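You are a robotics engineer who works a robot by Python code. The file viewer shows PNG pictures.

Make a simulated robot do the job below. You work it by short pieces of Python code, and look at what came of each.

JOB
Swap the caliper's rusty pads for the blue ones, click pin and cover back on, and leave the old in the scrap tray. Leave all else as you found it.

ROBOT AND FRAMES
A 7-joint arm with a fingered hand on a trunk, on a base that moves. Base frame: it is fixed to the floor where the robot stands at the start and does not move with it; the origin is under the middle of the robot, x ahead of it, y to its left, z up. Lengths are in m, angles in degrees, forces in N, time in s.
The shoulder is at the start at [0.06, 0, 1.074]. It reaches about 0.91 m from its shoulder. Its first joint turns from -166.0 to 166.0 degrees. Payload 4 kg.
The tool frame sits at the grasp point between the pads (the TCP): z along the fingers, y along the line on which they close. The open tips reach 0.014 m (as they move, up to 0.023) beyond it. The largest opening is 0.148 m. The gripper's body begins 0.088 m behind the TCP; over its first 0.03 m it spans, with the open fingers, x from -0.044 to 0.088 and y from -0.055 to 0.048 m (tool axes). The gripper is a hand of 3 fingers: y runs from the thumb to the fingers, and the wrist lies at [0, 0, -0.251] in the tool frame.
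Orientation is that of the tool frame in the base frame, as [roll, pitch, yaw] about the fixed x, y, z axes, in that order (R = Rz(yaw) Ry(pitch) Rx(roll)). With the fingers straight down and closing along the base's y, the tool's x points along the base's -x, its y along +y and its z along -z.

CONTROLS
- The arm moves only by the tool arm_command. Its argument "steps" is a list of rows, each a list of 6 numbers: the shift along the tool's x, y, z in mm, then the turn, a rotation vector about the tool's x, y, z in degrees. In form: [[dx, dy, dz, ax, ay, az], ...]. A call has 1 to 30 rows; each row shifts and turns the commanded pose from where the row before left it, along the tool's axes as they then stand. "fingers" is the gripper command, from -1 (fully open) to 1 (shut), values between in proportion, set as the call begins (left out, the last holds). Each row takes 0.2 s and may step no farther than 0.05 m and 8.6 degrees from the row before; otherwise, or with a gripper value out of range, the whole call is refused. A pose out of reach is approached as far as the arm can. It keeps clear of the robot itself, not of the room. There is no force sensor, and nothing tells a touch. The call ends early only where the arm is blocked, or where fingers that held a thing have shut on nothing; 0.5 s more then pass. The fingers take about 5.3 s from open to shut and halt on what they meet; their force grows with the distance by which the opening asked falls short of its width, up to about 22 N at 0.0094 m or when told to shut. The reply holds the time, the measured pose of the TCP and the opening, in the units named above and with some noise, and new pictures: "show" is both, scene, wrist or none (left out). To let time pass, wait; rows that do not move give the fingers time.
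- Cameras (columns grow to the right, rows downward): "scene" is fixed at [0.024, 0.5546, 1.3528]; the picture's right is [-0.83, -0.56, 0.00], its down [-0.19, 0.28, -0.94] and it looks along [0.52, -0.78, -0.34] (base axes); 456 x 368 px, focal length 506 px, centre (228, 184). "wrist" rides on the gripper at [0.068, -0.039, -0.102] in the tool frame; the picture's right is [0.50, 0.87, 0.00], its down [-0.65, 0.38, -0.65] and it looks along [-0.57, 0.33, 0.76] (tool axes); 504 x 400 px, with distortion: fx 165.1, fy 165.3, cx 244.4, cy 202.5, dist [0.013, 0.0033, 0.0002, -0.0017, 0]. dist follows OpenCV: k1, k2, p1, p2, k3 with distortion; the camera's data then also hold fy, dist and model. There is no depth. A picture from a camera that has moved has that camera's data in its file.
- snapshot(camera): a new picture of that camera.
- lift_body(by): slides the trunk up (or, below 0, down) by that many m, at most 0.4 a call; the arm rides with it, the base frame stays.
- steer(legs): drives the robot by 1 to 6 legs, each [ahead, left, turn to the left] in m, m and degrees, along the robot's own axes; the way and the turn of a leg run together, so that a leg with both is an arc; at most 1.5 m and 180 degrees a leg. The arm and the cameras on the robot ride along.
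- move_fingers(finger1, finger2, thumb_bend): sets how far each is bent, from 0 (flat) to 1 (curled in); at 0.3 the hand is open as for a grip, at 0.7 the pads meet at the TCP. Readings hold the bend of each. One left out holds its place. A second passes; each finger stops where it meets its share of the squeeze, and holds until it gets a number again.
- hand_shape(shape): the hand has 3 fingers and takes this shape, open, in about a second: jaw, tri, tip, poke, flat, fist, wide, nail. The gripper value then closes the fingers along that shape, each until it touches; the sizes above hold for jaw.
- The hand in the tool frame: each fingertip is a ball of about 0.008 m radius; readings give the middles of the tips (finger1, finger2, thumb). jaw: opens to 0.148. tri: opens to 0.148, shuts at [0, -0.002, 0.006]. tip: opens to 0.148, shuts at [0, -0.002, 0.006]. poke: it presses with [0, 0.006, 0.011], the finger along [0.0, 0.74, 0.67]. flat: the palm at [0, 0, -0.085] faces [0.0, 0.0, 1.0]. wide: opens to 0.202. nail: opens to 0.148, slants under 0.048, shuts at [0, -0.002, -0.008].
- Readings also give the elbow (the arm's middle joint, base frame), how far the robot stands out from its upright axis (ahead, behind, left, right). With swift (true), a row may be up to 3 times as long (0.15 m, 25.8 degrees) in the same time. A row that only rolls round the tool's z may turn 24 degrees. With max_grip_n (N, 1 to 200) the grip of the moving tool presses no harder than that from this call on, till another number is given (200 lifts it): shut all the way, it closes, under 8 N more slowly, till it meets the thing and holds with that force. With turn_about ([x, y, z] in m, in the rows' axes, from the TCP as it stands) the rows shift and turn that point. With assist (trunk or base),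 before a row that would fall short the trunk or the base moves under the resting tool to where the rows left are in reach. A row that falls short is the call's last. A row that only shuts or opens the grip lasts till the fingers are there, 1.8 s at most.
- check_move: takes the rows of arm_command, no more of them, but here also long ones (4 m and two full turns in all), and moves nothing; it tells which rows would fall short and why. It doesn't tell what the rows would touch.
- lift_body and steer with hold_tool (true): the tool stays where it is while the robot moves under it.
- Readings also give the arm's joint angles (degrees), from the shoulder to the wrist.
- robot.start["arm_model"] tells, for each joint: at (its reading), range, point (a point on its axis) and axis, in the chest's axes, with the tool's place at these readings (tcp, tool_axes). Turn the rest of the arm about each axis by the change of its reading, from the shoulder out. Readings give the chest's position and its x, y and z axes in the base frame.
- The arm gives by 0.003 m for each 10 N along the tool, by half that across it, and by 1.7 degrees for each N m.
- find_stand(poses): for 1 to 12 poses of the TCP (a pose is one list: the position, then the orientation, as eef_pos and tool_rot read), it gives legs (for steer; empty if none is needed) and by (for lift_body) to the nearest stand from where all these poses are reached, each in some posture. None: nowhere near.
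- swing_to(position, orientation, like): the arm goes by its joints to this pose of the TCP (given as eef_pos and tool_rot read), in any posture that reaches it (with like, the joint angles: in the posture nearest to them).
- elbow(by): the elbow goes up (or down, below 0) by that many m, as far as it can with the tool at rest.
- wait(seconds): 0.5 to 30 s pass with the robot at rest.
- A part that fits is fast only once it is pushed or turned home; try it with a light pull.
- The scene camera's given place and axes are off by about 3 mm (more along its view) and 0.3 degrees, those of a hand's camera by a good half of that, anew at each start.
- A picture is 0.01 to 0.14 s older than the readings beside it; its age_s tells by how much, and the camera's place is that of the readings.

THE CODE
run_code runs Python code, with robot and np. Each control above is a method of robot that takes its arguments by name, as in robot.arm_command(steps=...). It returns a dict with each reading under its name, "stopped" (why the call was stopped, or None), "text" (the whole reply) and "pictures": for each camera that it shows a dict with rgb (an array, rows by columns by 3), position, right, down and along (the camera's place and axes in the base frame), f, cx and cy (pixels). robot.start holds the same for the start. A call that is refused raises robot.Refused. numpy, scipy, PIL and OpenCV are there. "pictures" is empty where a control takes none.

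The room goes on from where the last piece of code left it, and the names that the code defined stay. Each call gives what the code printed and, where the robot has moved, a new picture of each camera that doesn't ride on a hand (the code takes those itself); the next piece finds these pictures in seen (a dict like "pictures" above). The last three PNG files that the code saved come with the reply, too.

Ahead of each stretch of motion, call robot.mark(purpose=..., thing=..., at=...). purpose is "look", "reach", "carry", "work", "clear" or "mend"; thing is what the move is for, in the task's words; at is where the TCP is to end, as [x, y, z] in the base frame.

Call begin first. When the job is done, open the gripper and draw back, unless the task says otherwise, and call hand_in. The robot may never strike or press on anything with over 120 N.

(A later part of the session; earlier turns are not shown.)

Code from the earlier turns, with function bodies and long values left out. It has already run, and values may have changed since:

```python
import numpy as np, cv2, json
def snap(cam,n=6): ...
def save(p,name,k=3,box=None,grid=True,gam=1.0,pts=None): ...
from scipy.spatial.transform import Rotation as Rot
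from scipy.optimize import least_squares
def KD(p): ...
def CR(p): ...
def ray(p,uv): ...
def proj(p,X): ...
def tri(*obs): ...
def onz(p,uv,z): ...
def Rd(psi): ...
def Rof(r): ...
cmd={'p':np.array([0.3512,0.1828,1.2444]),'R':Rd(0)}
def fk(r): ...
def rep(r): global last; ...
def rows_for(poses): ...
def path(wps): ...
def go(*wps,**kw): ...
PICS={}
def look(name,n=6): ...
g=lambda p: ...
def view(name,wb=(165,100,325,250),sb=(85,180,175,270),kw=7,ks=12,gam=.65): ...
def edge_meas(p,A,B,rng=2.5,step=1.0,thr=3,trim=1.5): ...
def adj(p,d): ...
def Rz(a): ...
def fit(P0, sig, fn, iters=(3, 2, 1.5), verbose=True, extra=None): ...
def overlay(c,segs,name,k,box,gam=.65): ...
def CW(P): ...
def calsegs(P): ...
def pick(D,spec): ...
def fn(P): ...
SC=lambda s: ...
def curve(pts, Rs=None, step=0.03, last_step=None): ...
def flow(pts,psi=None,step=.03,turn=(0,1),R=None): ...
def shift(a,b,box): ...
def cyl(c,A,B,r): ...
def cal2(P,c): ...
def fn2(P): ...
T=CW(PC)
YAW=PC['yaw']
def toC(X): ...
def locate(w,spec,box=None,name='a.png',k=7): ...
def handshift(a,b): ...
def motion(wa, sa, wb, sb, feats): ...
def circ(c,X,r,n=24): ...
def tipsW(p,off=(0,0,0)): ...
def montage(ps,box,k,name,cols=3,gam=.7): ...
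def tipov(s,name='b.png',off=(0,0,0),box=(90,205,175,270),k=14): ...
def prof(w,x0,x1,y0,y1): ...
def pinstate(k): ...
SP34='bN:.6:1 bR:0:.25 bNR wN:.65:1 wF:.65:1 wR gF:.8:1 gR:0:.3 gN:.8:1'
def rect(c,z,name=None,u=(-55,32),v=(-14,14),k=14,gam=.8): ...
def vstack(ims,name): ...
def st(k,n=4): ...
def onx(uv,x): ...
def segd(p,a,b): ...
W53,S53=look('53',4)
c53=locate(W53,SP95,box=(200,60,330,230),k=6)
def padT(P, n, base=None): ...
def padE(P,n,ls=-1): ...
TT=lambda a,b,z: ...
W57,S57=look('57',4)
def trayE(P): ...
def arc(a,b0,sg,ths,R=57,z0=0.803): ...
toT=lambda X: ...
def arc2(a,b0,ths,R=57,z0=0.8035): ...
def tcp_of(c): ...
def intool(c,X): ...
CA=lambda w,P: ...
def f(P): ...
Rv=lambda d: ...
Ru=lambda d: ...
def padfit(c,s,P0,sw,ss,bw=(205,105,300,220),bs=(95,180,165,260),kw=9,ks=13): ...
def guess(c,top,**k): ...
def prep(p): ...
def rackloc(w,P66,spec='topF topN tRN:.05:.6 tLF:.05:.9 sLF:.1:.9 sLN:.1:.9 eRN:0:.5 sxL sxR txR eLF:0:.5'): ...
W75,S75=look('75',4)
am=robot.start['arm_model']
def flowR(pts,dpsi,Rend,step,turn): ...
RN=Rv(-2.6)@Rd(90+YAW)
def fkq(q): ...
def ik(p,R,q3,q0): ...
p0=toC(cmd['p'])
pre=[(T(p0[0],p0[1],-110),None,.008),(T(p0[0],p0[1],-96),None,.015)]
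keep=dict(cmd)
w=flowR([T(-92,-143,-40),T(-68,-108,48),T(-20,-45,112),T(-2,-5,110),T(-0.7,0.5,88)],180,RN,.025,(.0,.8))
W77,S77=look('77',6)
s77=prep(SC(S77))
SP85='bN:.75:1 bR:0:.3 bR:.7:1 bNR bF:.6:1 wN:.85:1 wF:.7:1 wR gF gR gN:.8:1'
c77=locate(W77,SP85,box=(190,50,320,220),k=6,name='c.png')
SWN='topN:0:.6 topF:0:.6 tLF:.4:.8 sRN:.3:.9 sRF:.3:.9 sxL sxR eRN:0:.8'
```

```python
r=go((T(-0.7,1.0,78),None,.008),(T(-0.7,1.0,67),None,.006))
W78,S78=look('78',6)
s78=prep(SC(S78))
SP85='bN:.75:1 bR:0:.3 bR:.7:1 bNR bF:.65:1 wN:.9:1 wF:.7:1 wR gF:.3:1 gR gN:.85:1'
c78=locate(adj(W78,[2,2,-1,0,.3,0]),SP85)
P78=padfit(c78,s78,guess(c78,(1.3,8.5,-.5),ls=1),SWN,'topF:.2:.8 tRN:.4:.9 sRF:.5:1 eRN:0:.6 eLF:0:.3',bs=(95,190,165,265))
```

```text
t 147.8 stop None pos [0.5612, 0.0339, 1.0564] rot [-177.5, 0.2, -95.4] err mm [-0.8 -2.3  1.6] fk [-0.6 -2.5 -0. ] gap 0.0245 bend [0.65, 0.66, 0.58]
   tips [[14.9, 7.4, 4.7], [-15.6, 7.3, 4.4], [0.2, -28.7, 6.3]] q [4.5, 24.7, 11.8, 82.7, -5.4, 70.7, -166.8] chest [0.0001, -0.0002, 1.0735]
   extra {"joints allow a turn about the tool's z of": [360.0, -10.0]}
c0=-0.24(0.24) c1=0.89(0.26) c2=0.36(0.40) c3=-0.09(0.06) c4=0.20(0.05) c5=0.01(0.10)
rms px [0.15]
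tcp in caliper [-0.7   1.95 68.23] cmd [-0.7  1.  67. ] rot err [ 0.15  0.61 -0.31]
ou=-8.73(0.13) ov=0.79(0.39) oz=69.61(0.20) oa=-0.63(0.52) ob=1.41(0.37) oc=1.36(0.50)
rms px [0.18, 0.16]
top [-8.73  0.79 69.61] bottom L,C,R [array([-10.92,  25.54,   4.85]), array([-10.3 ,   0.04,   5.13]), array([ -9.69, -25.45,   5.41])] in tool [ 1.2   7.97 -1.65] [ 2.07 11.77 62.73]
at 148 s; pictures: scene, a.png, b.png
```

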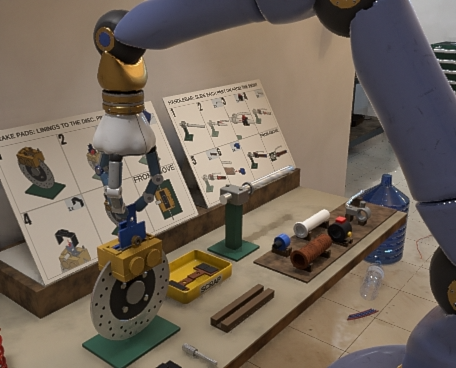

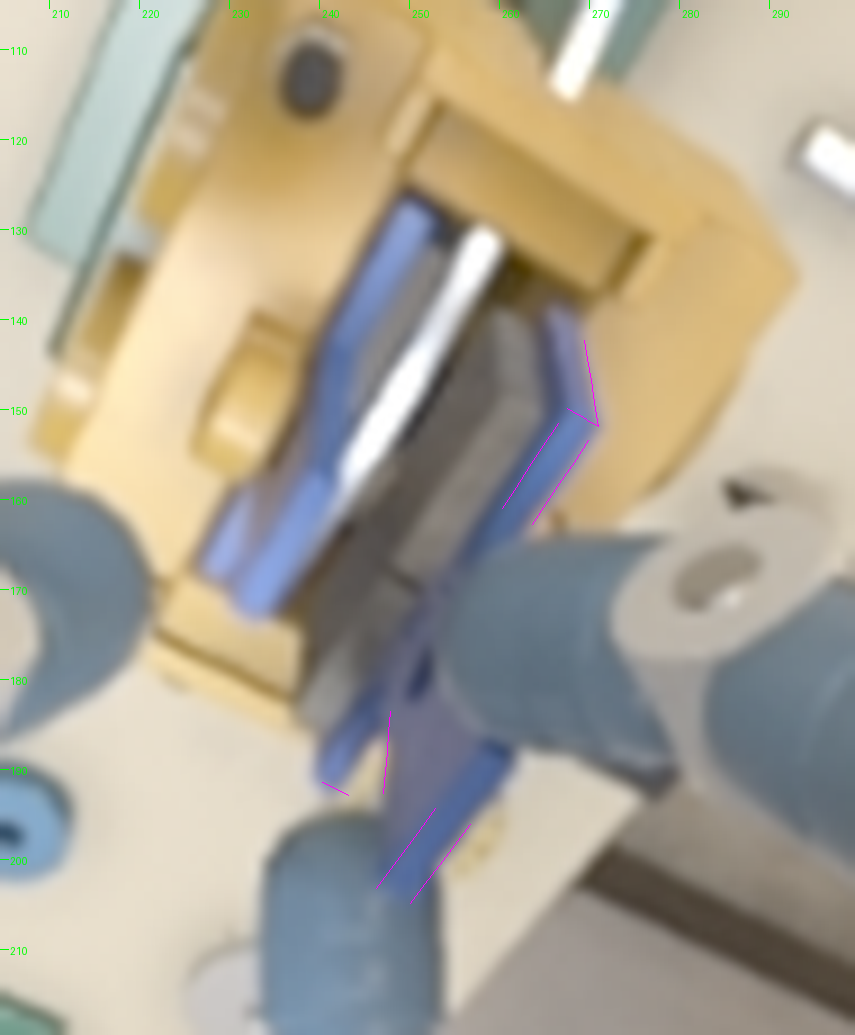

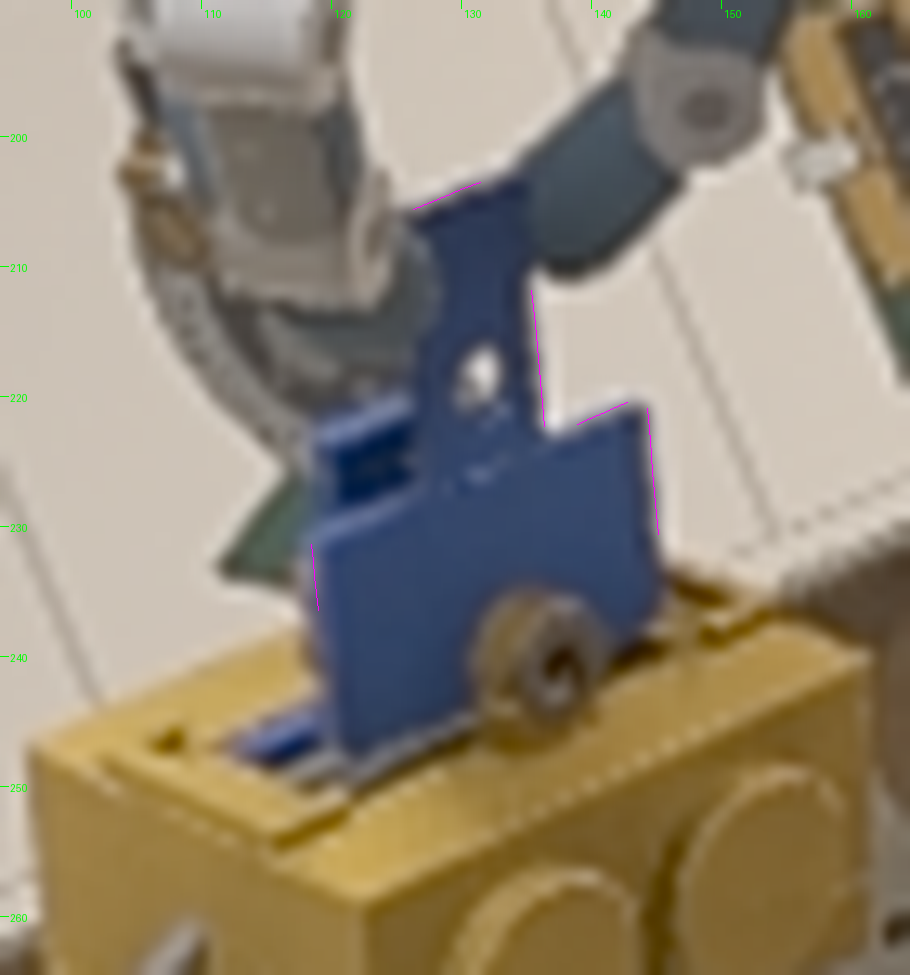

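```python
robot.mark(purpose='work',thing='second blue pad (slide into the near slot)',at=list(map(float,T(-0.7,0.8,34))))
r=go((T(-0.7,0.8,54),None,.0035))
W79,S79=look('79',4)
montage([W78,W79],(210,110,290,215),7,'a.png',cols=2);montage([S78,S79],(100,195,160,260),9,'b.png',cols=2)
```

```text
t 149.0 stop None pos [0.561, 0.0346, 1.0413] rot [-177.5, 0.2, -95.4] err mm [-1.  -1.4 -0.5] fk [-0.4 -1.7 -0.8] gap 0.0245 bend [0.65, 0.66, 0.58]
   tips [[14.9, 7.4, 4.7], [-14.0, 6.9, 6.2], [0.2, -28.7, 6.3]] q [4.5, 25.1, 11.8, 84.6, -5.6, 68.2, -166.6] chest [0.0, -0.0001, 1.0735]
   extra {"joints allow a turn about the tool's z of": [360.0, -10.0]}
at 149 s; pictures: scene, a.png, b.png
```

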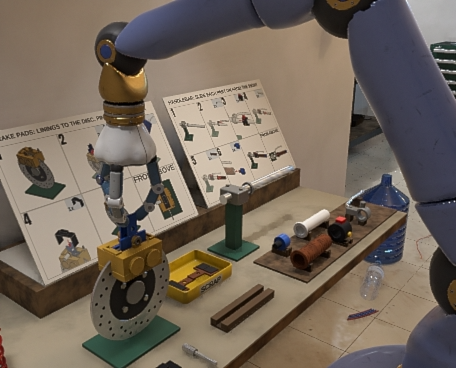

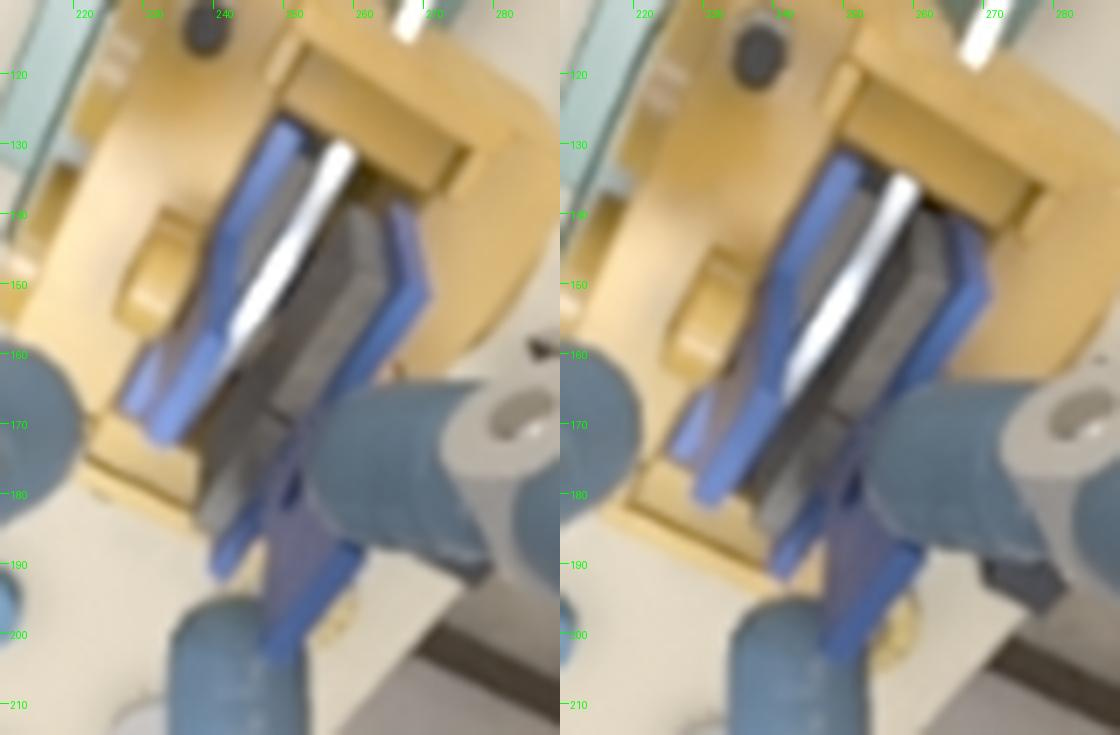

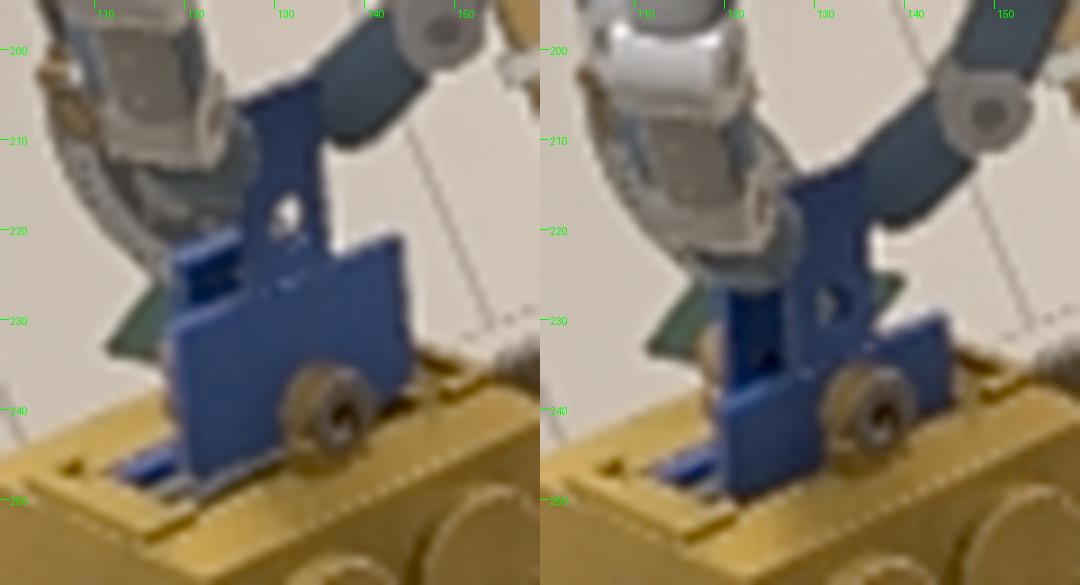

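```python
r=go((T(-0.7,0.8,39),None,.005),(T(-0.7,0.8,32.5),None,.0033))
W80,S80=look('80',5)
c80=locate(adj(W80,[2,2,-1,0,.3,0]),'bN:.8:1 bR:0:.3 bR:.7:1 bNR bF:.7:1 wF:.7:1 wR gF:.5:1 gR gN:.85:1')
s80=prep(SC(S80))
P80=padfit(c80,s80,guess(c80,(1.3,8.5,-1.5),ls=1),'topN:0:.6 topF:0:.6 tLF:.4:.8 sRN:.3:.9 sRF:.3:.9 sxL sxR','topF:.4:.8 tRN:.3:.45',bs=(95,200,165,265))
montage([S53,S80],(105,212,150,258),12,'c.png',cols=2)
```

```text
t 150.3 stop None pos [0.5624, 0.0342, 1.0218] rot [-177.5, 0.2, -95.4] err mm [ 0.4 -1.8  1.5] fk [-0.4 -1.7  0.1] gap 0.0245 bend [0.65, 0.66, 0.58]
   tips [[14.9, 7.4, 4.7], [-15.0, 6.6, 4.7], [0.2, -28.7, 6.3]] q [4.5, 26.2, 11.8, 86.7, -6.0, 65.2, -166.2] chest [-0.0003, -0.0002, 1.0736]
   extra {"joints allow a turn about the tool's z of": [360.0, -10.0]}
c0=0.03(0.20) c1=1.07(0.21) c2=1.81(0.29) c3=-0.08(0.06) c4=0.26(0.05) c5=-0.03(0.09)
rms px [0.14]
tcp in caliper [-0.38  2.35 34.16] cmd [-0.7  0.8 32.5] rot err [ 0.14  0.57 -0.33]
ou=-9.00(0.16) ov=0.36(0.62) oz=35.01(0.31) oa=0.73(1.13) ob=0.80(0.57) oc=-0.49(1.01)
rms px [0.21, 0.36]
top [-9.    0.36 35.01] bottom L,C,R [array([ -9.67,  26.69, -29.15]), array([ -9.9 ,   1.2 , -29.47]), array([-10.12, -24.3 , -29.8 ])] in tool [ 2.04  8.57 -1.16] [ 1.31 11.76 63.25]
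at 150 s; pictures: scene, a.png, b.png, c.png
```

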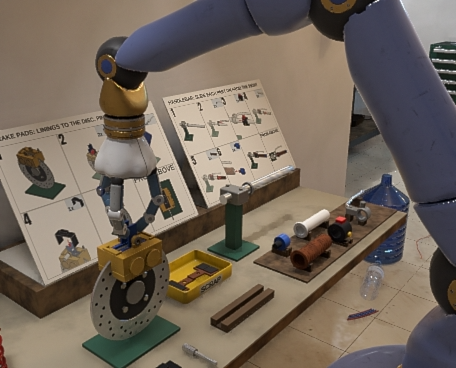

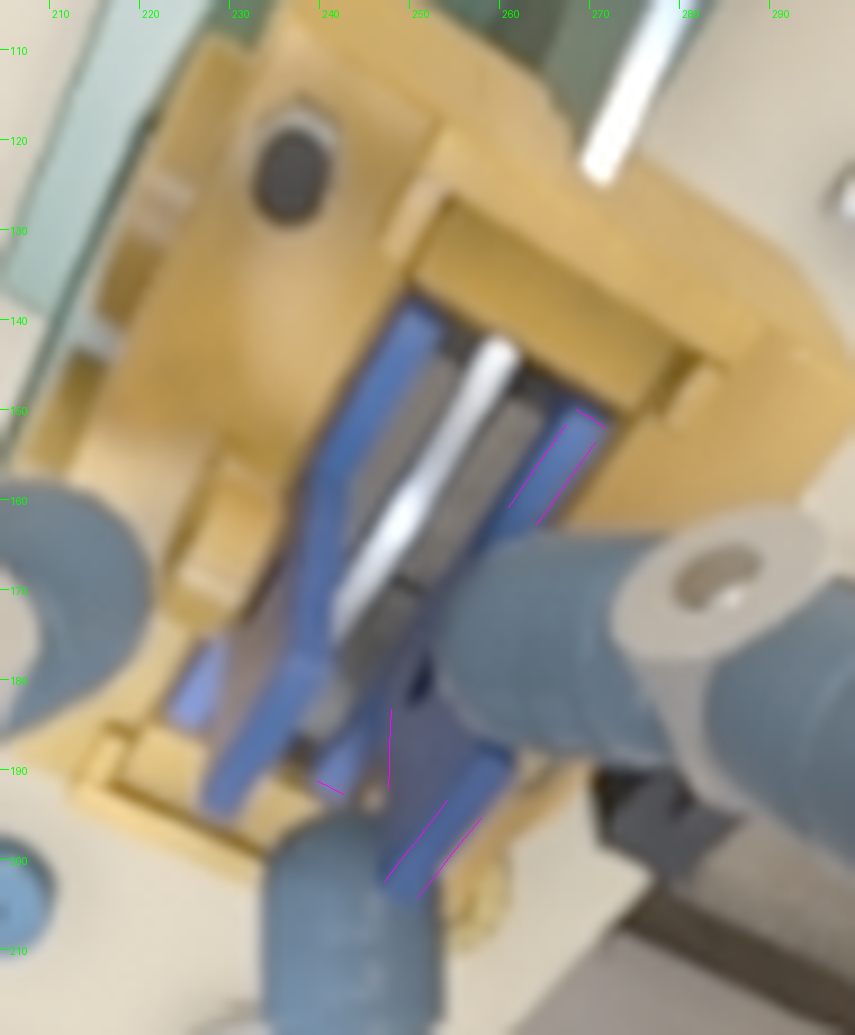

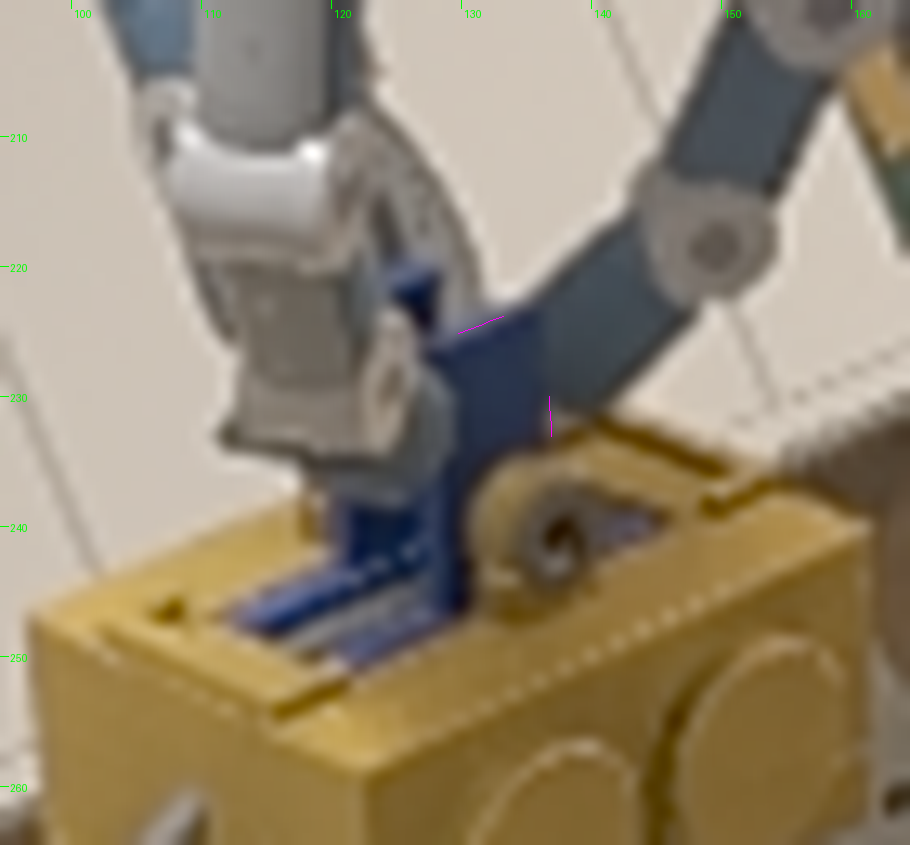

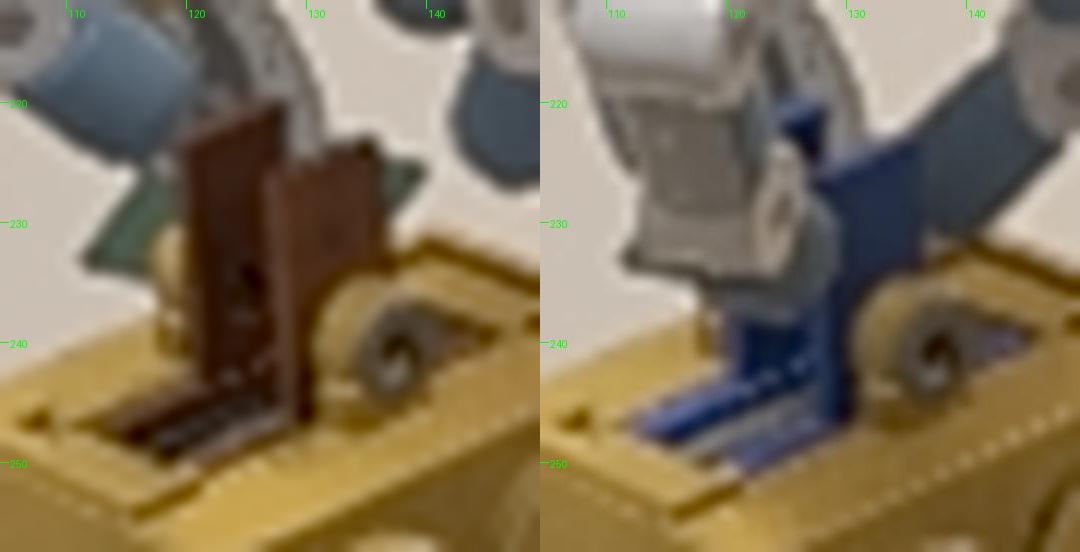

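```python
robot.mark(purpose='clear',thing='second blue pad',at=list(map(float,T(-0.7,0.8,60))))
r=robot.move_fingers(finger1=0.60,finger2=0.60); rep(r)
W81,S81=look('81',5);s81=prep(SC(S81))
def pinF(P):
    # ku,kv,kz: centre of the head's end face; kyaw: direction of the shaft in the caliper frame; kp: pitch (up +)
    y,p=np.radians([P['kyaw'],P['kp']]);d=np.array([np.cos(y)*np.cos(p),np.sin(y)*np.cos(p),np.sin(p)]);o=np.array([P['ku'],P['kv'],P['kz']])
    return lambda t:T(*(o+t*d))
def pinE(P,c):
    F=pinF(P);D={}
    D['h1'],D['h2']=cyl(c,F(1),F(P['kh']-1),P['kr']*1e-3);D['s1'],D['s2']=cyl(c,F(P['kh']),F(P['kl']),P['ks']*1e-3)
    return D
PK=dict(kh=26.5,kl=71.5,kr=6.,ks=2.5)
print(toC([0.467,0.008,0.807]))
P0=dict(PK,ku=-79.5,kv=-35.5,kz=-180.8,kyaw=180,kp=0)
def pinov(c,P,name,k,box):
    F=pinF(P);d=(F(1)-F(0))*1e3;a=np.cross(d,[0,0,1.]);a/=np.linalg.norm(a);b=np.cross(d,a);sg=list(pinE(P,c).values())
    for t,r_ in((0,P['kr']),(P['kh'],P['kr']),(P['kl'],P['ks']*.5)):
        Q=[F(t)+r_*1e-3*(a*np.cos(x)+b*np.sin(x)) for x in np.linspace(0,2*np.pi,17)];sg+=list(zip(Q[:-1],Q[1:]))
    overlay(c,sg,name,k,box,gam=1)
pinov(c53,P0,'a.png',12,(155,80,220,130));pinov(s81,P0,'b.png',14,(170,330,230,368));pinov(c77,P0,'c.png',12,(280,105,345,155))
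```

```text
t 151.3 stop None pos [0.562, 0.0354, 1.0207] rot [-177.5, 0.2, -95.4] err mm [-0.  -0.6  0.4] fk [-0.4 -1.5 -0.7] gap 0.0327 bend [0.6, 0.6, 0.58]
   tips [[23.1, 13.7, 6.0], [-22.9, 12.2, 6.6], [0.2, -28.7, 6.3]] q [4.5, 26.2, 11.8, 86.8, -6.0, 65.1, -166.2] chest [-0.0001, -0.0001, 1.0735]
[ -92.8551  -35.5089 -180.8492]
at 151 s; pictures: scene, a.png, b.png, c.png
```

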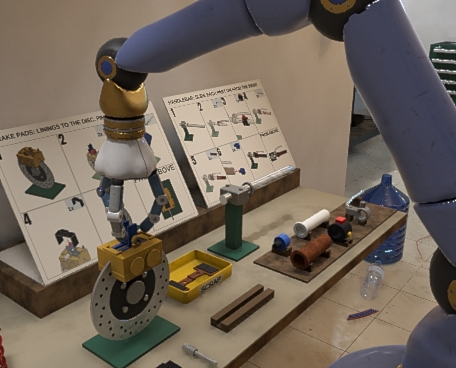

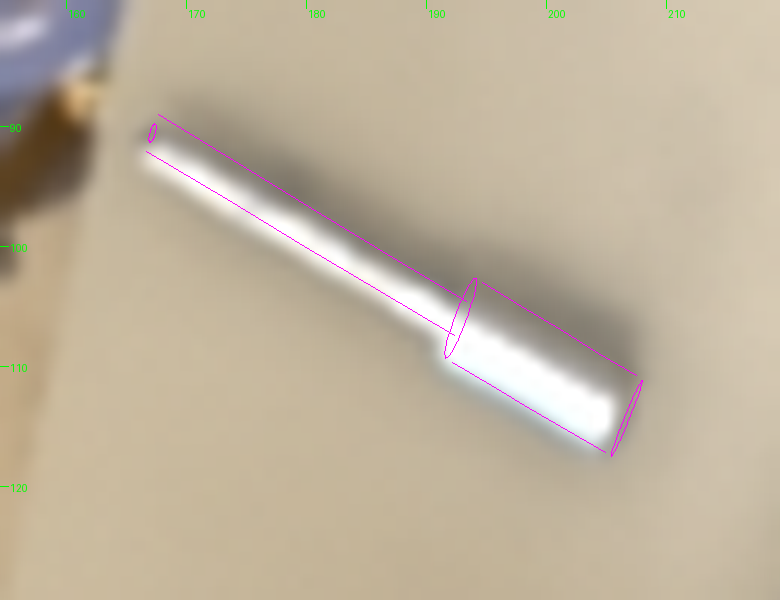

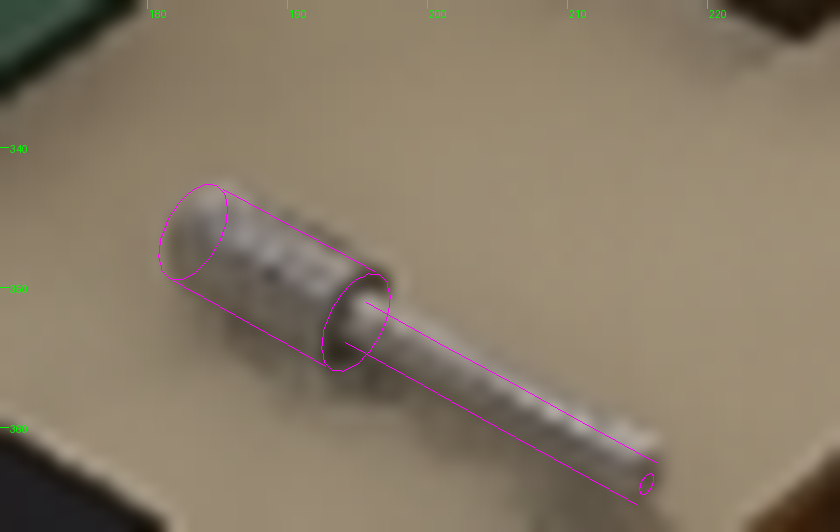

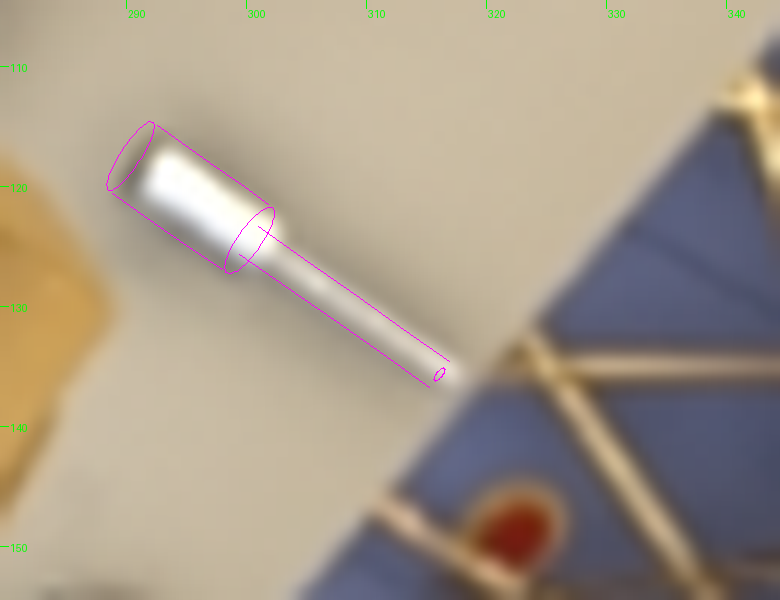

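```python
def ringov(s,rs,name,k,box):
    p,R=s['cmd']['p'],s['cmd']['R'];sg=[]
    for z,r_ in rs:
        Q=[p+R@np.array([r_*np.cos(t),r_*np.sin(t),-z])*1e-3 for t in np.linspace(0,2*np.pi,33)];sg+=list(zip(Q[:-1],Q[1:]))
    overlay(SC(s),sg,name,k,box)
rs=[(90,48),(105,48),(120,42),(135,35),(150,33),(200,38),(240,42)]
ringov(S57,rs,'a.png',7,(120,100,230,240));ringov(S75,rs,'b.png',6,(175,150,290,310))
sg=[]
for v in(-19,19):
    Q=[T(-38,v+12.5*np.cos(t),-22+12.5*np.sin(t)) for t in np.linspace(0,2*np.pi,25)];sg+=list(zip(Q[:-1],Q[1:]))
sg+=[(T(-31.6,40.5,-42),T(-31.6,-40.5,-42))]
Q=[T(-2,90*np.cos(t),-92+90*np.sin(t)) for t in np.linspace(0,2*np.pi,49)];sg+=list(zip(Q[:-1],Q[1:]))
Q=[T(-10,20*np.cos(t),-92+20*np.sin(t)) for t in np.linspace(0,2*np.pi,49)];sg+=list(zip(Q[:-1],Q[1:]))
overlay(s74,sg,'c.png',7,(75,215,200,368))
```

```text
at 151 s; pictures: a.png, b.png, c.png
```

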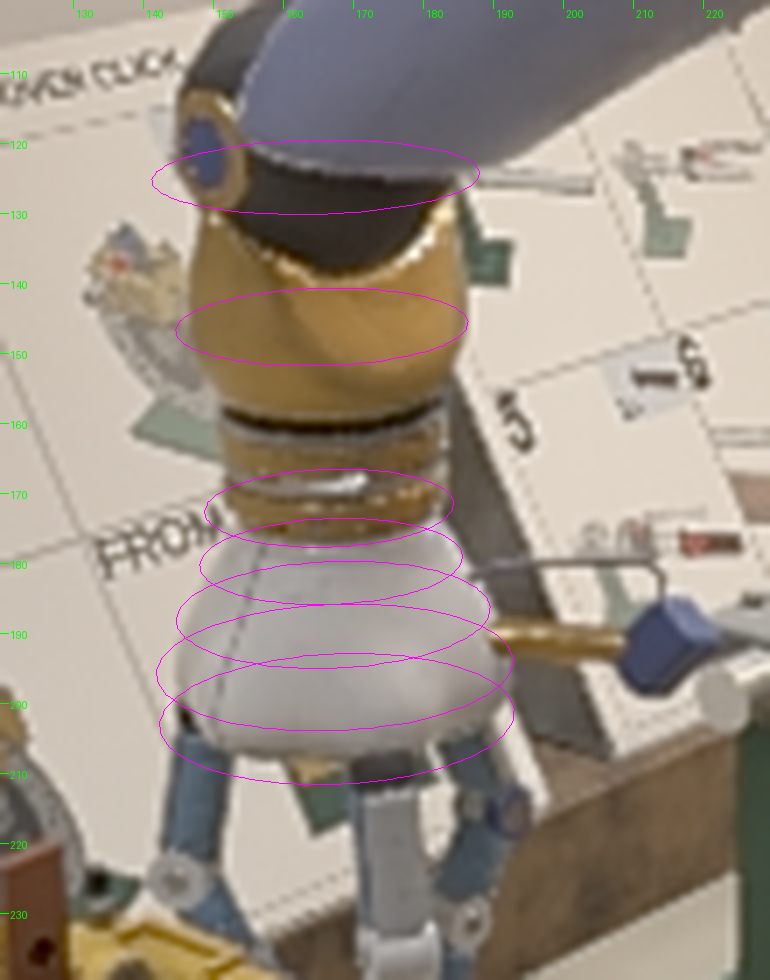

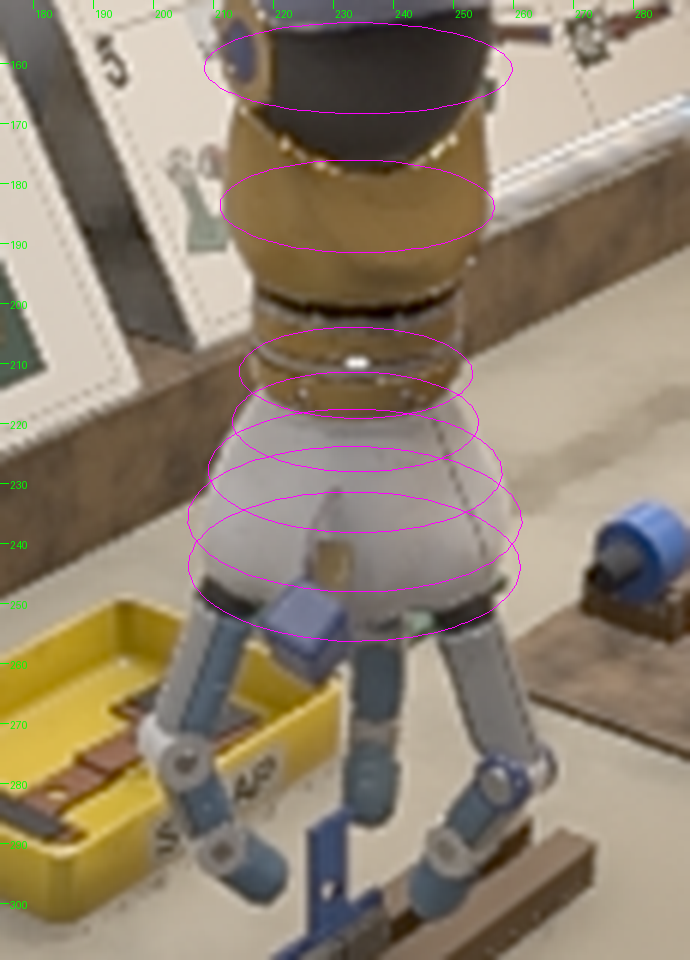

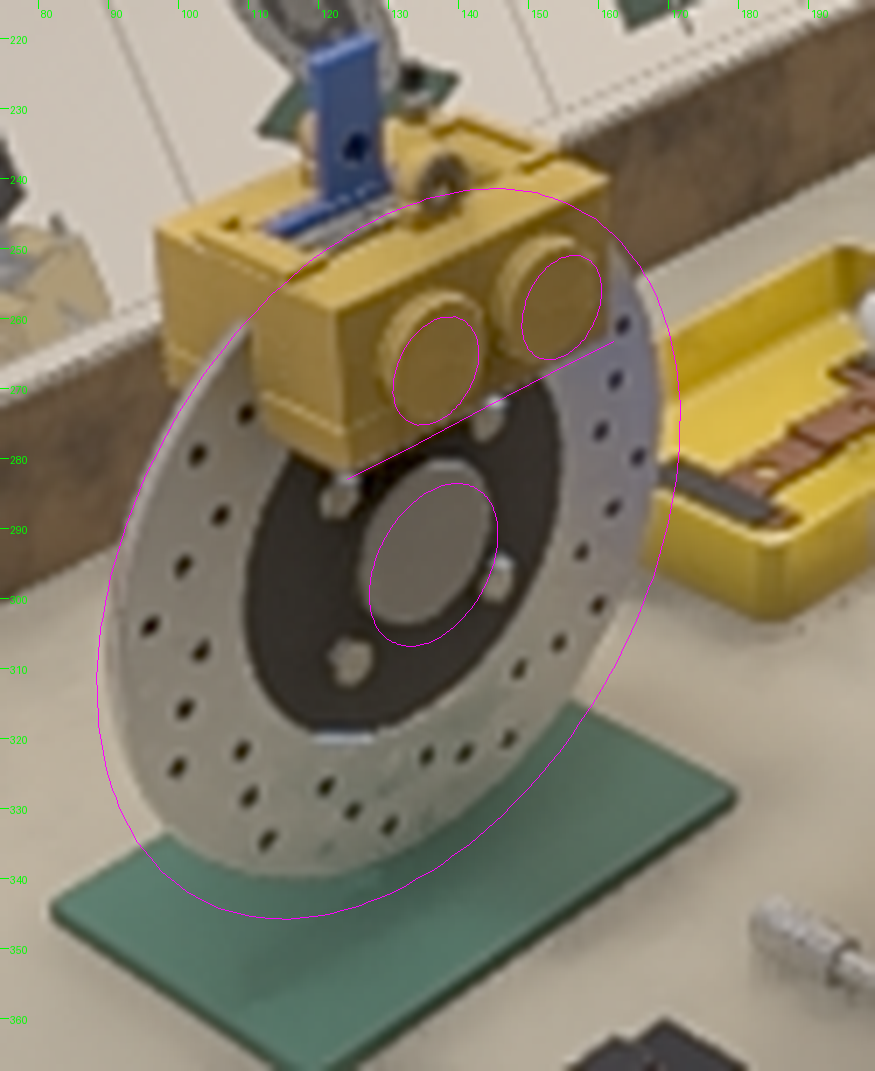

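```python
tgt=T(-91,-35.8,-154)
robot.mark(purpose='reach',thing='pin',at=list(map(float,T(-89,-35.8,-172.5))))
r=go((T(-0.7,0.8,46),None,.014),*flow([T(-3,0,63),T(-60,-15,72),T(-115,-33,25),T(-121,-37,-50),T(-112,-37,-115),T(-96,-36,-143),tgt],R=Rd(92+YAW),step=.03,turn=(.1,.8)),fingers=0.55)
W82,S82=look('82',6);s82=prep(SC(S82));prep(W82)
P0=dict(PK,ku=-80.5,kv=-35.5,kz=-180.8,kyaw=182,kp=0)
pinov(W82,P0,'a.png',7,(180,110,330,250));tipov(S82,box=(150,295,235,368))
montage([S53,S82],(105,212,150,258),12,'c.png',cols=2)
print(toC(tcp_of(W82)[0]))
```

```text
t 154.3 stop None pos [0.4707, 0.0067, 0.8326] rot [179.8, 0.2, -93.1] err mm [ 1.9 -0.8 -1.2] fk [ 2.1 -1.2 -1.7] gap 0.0332 bend [0.61, 0.61, 0.62]
   tips [[21.9, 11.8, 5.0], [-20.4, 11.8, 5.7], [0.0, -23.8, 5.6]] q [15.8, 33.9, 20.1, 116.0, -20.1, 33.5, -158.9] chest [-0.0003, -0.0001, 1.0734]
   extra {"joints allow a turn about the tool's z of": [360.0, -50.0]}
[ -88.6342  -36.3635 -154.7357]
at 154 s; pictures: scene, a.png, b.png, c.png
```

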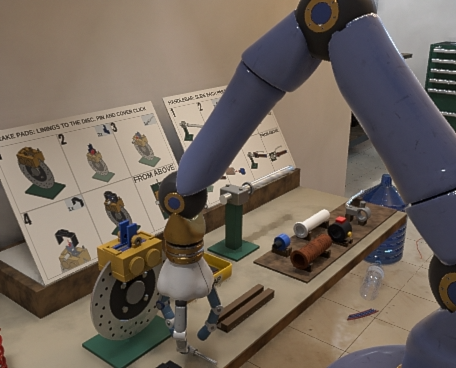

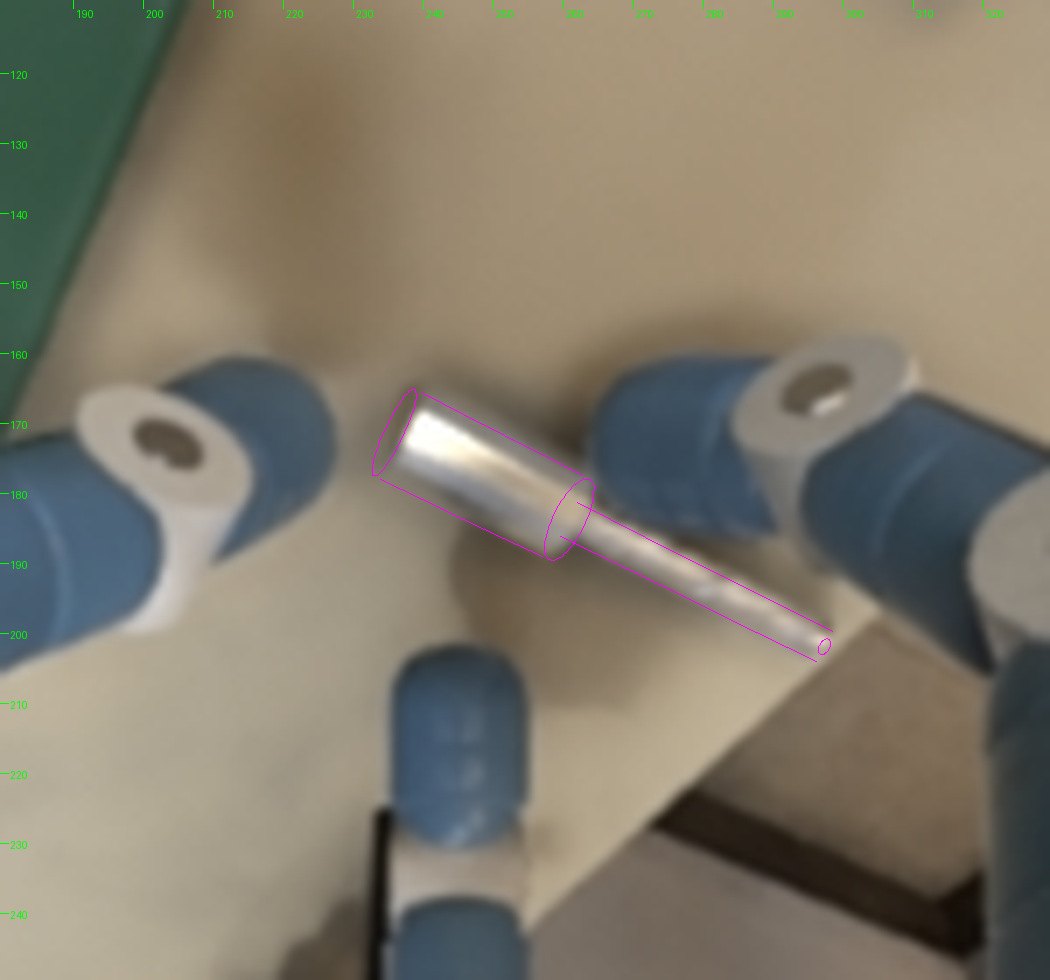

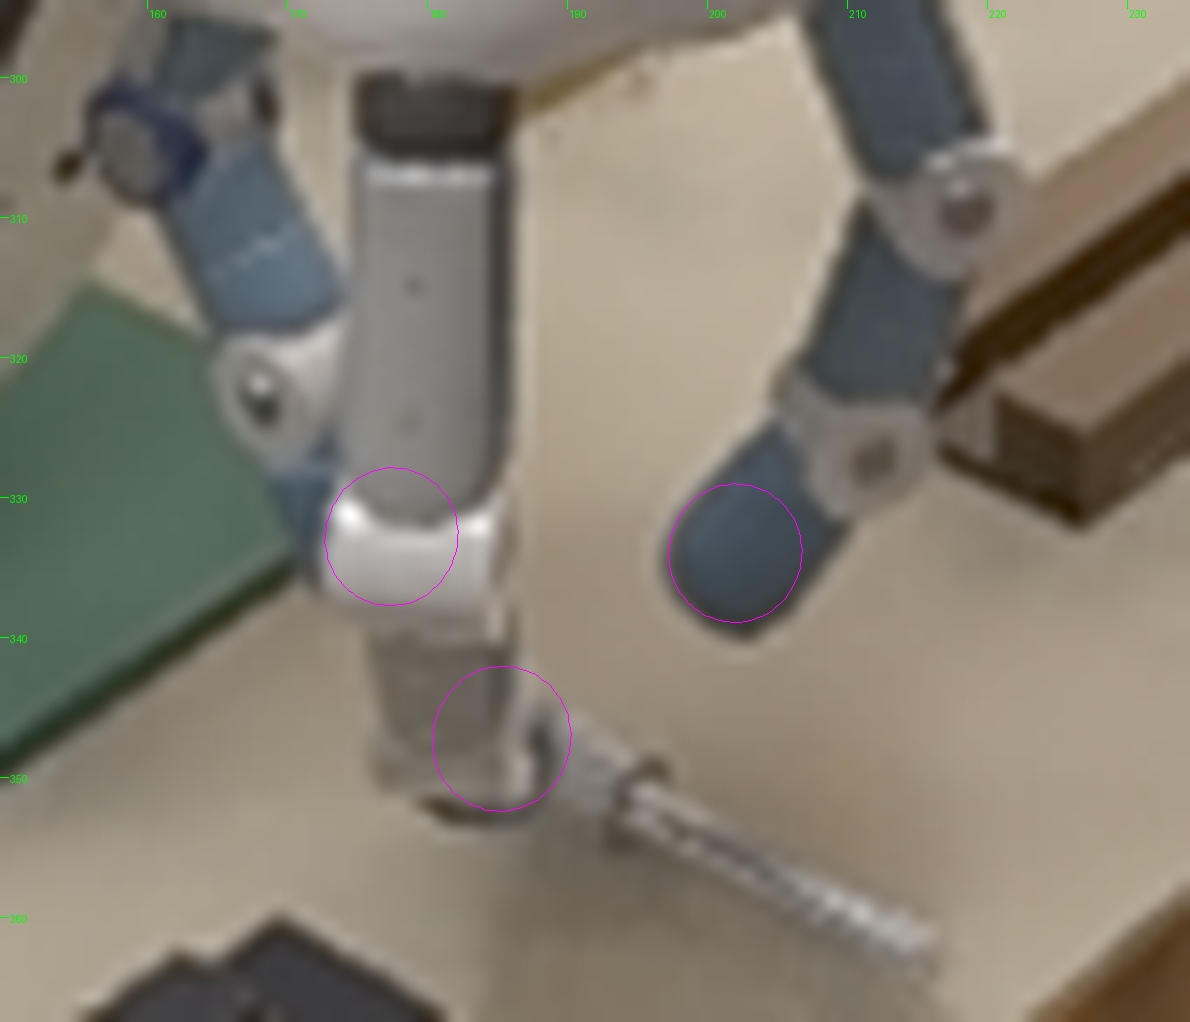

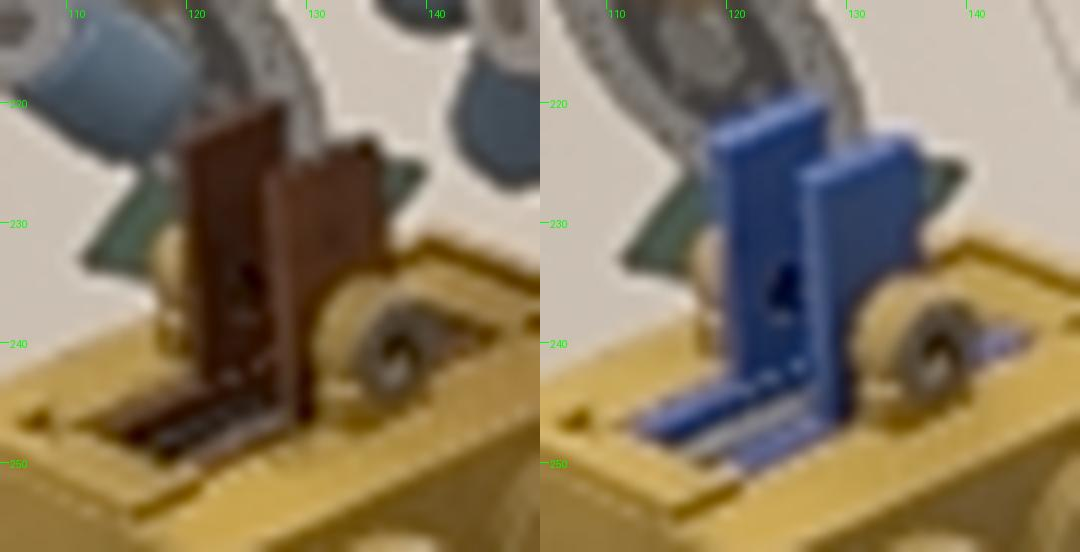

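```python
r=go((T(-92.2,-35.7,-166),None,.006),(T(-92.2,-35.7,-172.0),None,.003))
W83,S83=look('83',6);s83=prep(SC(S83));prep(W83)
P0=dict(PK,ku=-81,kv=-35.5,kz=-180.8,kyaw=182,kp=0)
pinov(W83,P0,'a.png',7,(180,120,330,250));tipov(S83,box=(150,305,235,368))
print(toC(tcp_of(W83)[0]),intool(W83,pinF(P0)(0)),intool(W83,pinF(P0)(71.5)))
```

```text
t 155.5 stop None pos [0.4685, 0.0057, 0.8169] rot [179.9, 0.2, -93.1] err mm [ 0.9 -2.1  1.1] fk [-0.3 -1.8  0.5] gap 0.0332 bend [0.61, 0.61, 0.62]
   tips [[21.9, 11.8, 5.0], [-20.4, 11.8, 5.7], [0.0, -23.8, 5.6]] q [14.9, 35.6, 18.9, 116.8, -21.3, 31.0, -157.7] chest [-0.0001, -0.0002, 1.0734]
   extra {"joints allow a turn about the tool's z of": [360.0, -50.0]}
[ -91.6233  -38.0657 -170.9519] [ -2.19 -10.73   9.82] [-2.19 60.77 10.  ]
at 156 s; pictures: scene, a.png, b.png
```

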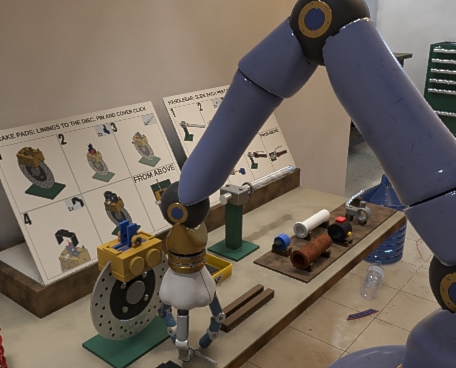

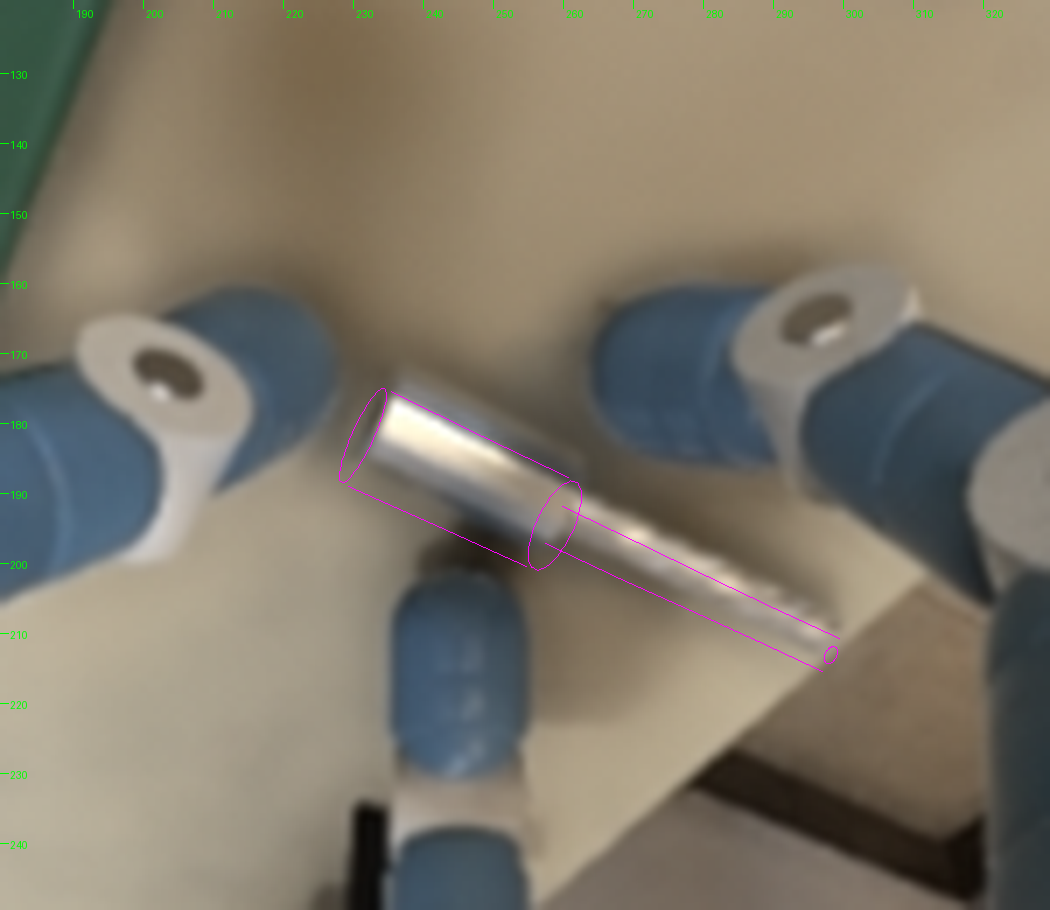

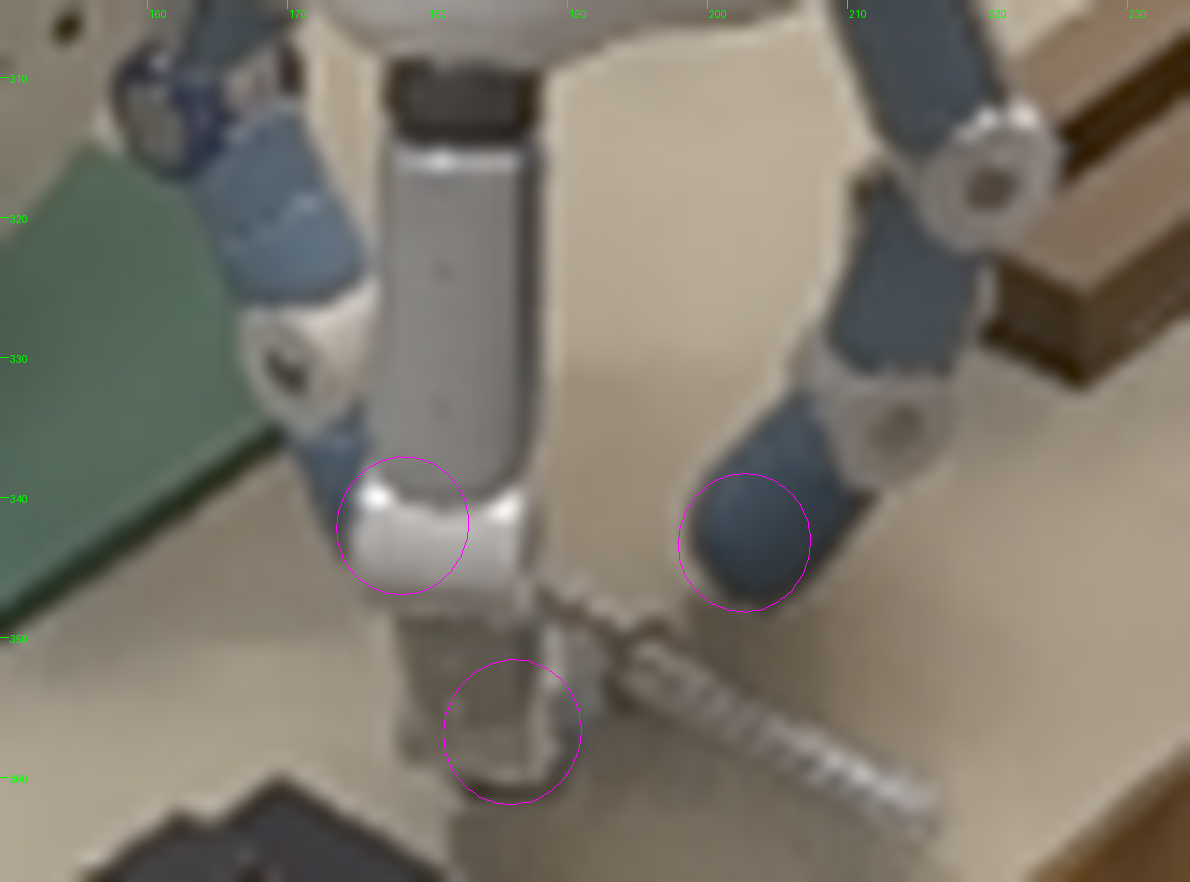

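```python
c83=locate(W83,'gN:.5:1 gR:0:.6',box=(0,0,504,400),k=2)
c82=locate(W82,'gN:.5:1 gR:0:.6')
print(shift(S82,S83,(195,300,225,336)), shift(S82,S83,(160,240,205,275)))
J=np.array([(proj(s83,T(*(np.array([-103,-57,-160])+e)))-proj(s83,T(-103,-57,-160)))[0] for e in np.eye(3)]).T;print(J)
```

```text
c0=-1.11(0.29) c1=0.39(0.38) c2=-0.01(0.96) c3=0.01(0.12) c4=0.03(0.12) c5=0.04(0.11)
rms px [0.06]
tcp in caliper [ -92.86  -37.79 -170.94] cmd [ -92.2  -35.7 -172. ] rot err [0.02 0.17 0.04]
c0=-1.40(0.30) c1=1.01(0.36) c2=0.12(0.97) c3=0.03(0.12) c4=0.02(0.12) c5=0.12(0.11)
rms px [0.05]
tcp in caliper [ -90.31  -35.52 -154.57] cmd [ -91.   -35.8 -154. ] rot err [-0.01  0.12  0.08]
(array([1.4027, 7.364 ], dtype=float32), 0.881) (array([1.9541, 9.2043], dtype=float32), 0.925)
[[-0.4459 -0.3968 -0.0082]
 [-0.2332  0.287  -0.5006]]
at 156 s; pictures: a.png
```

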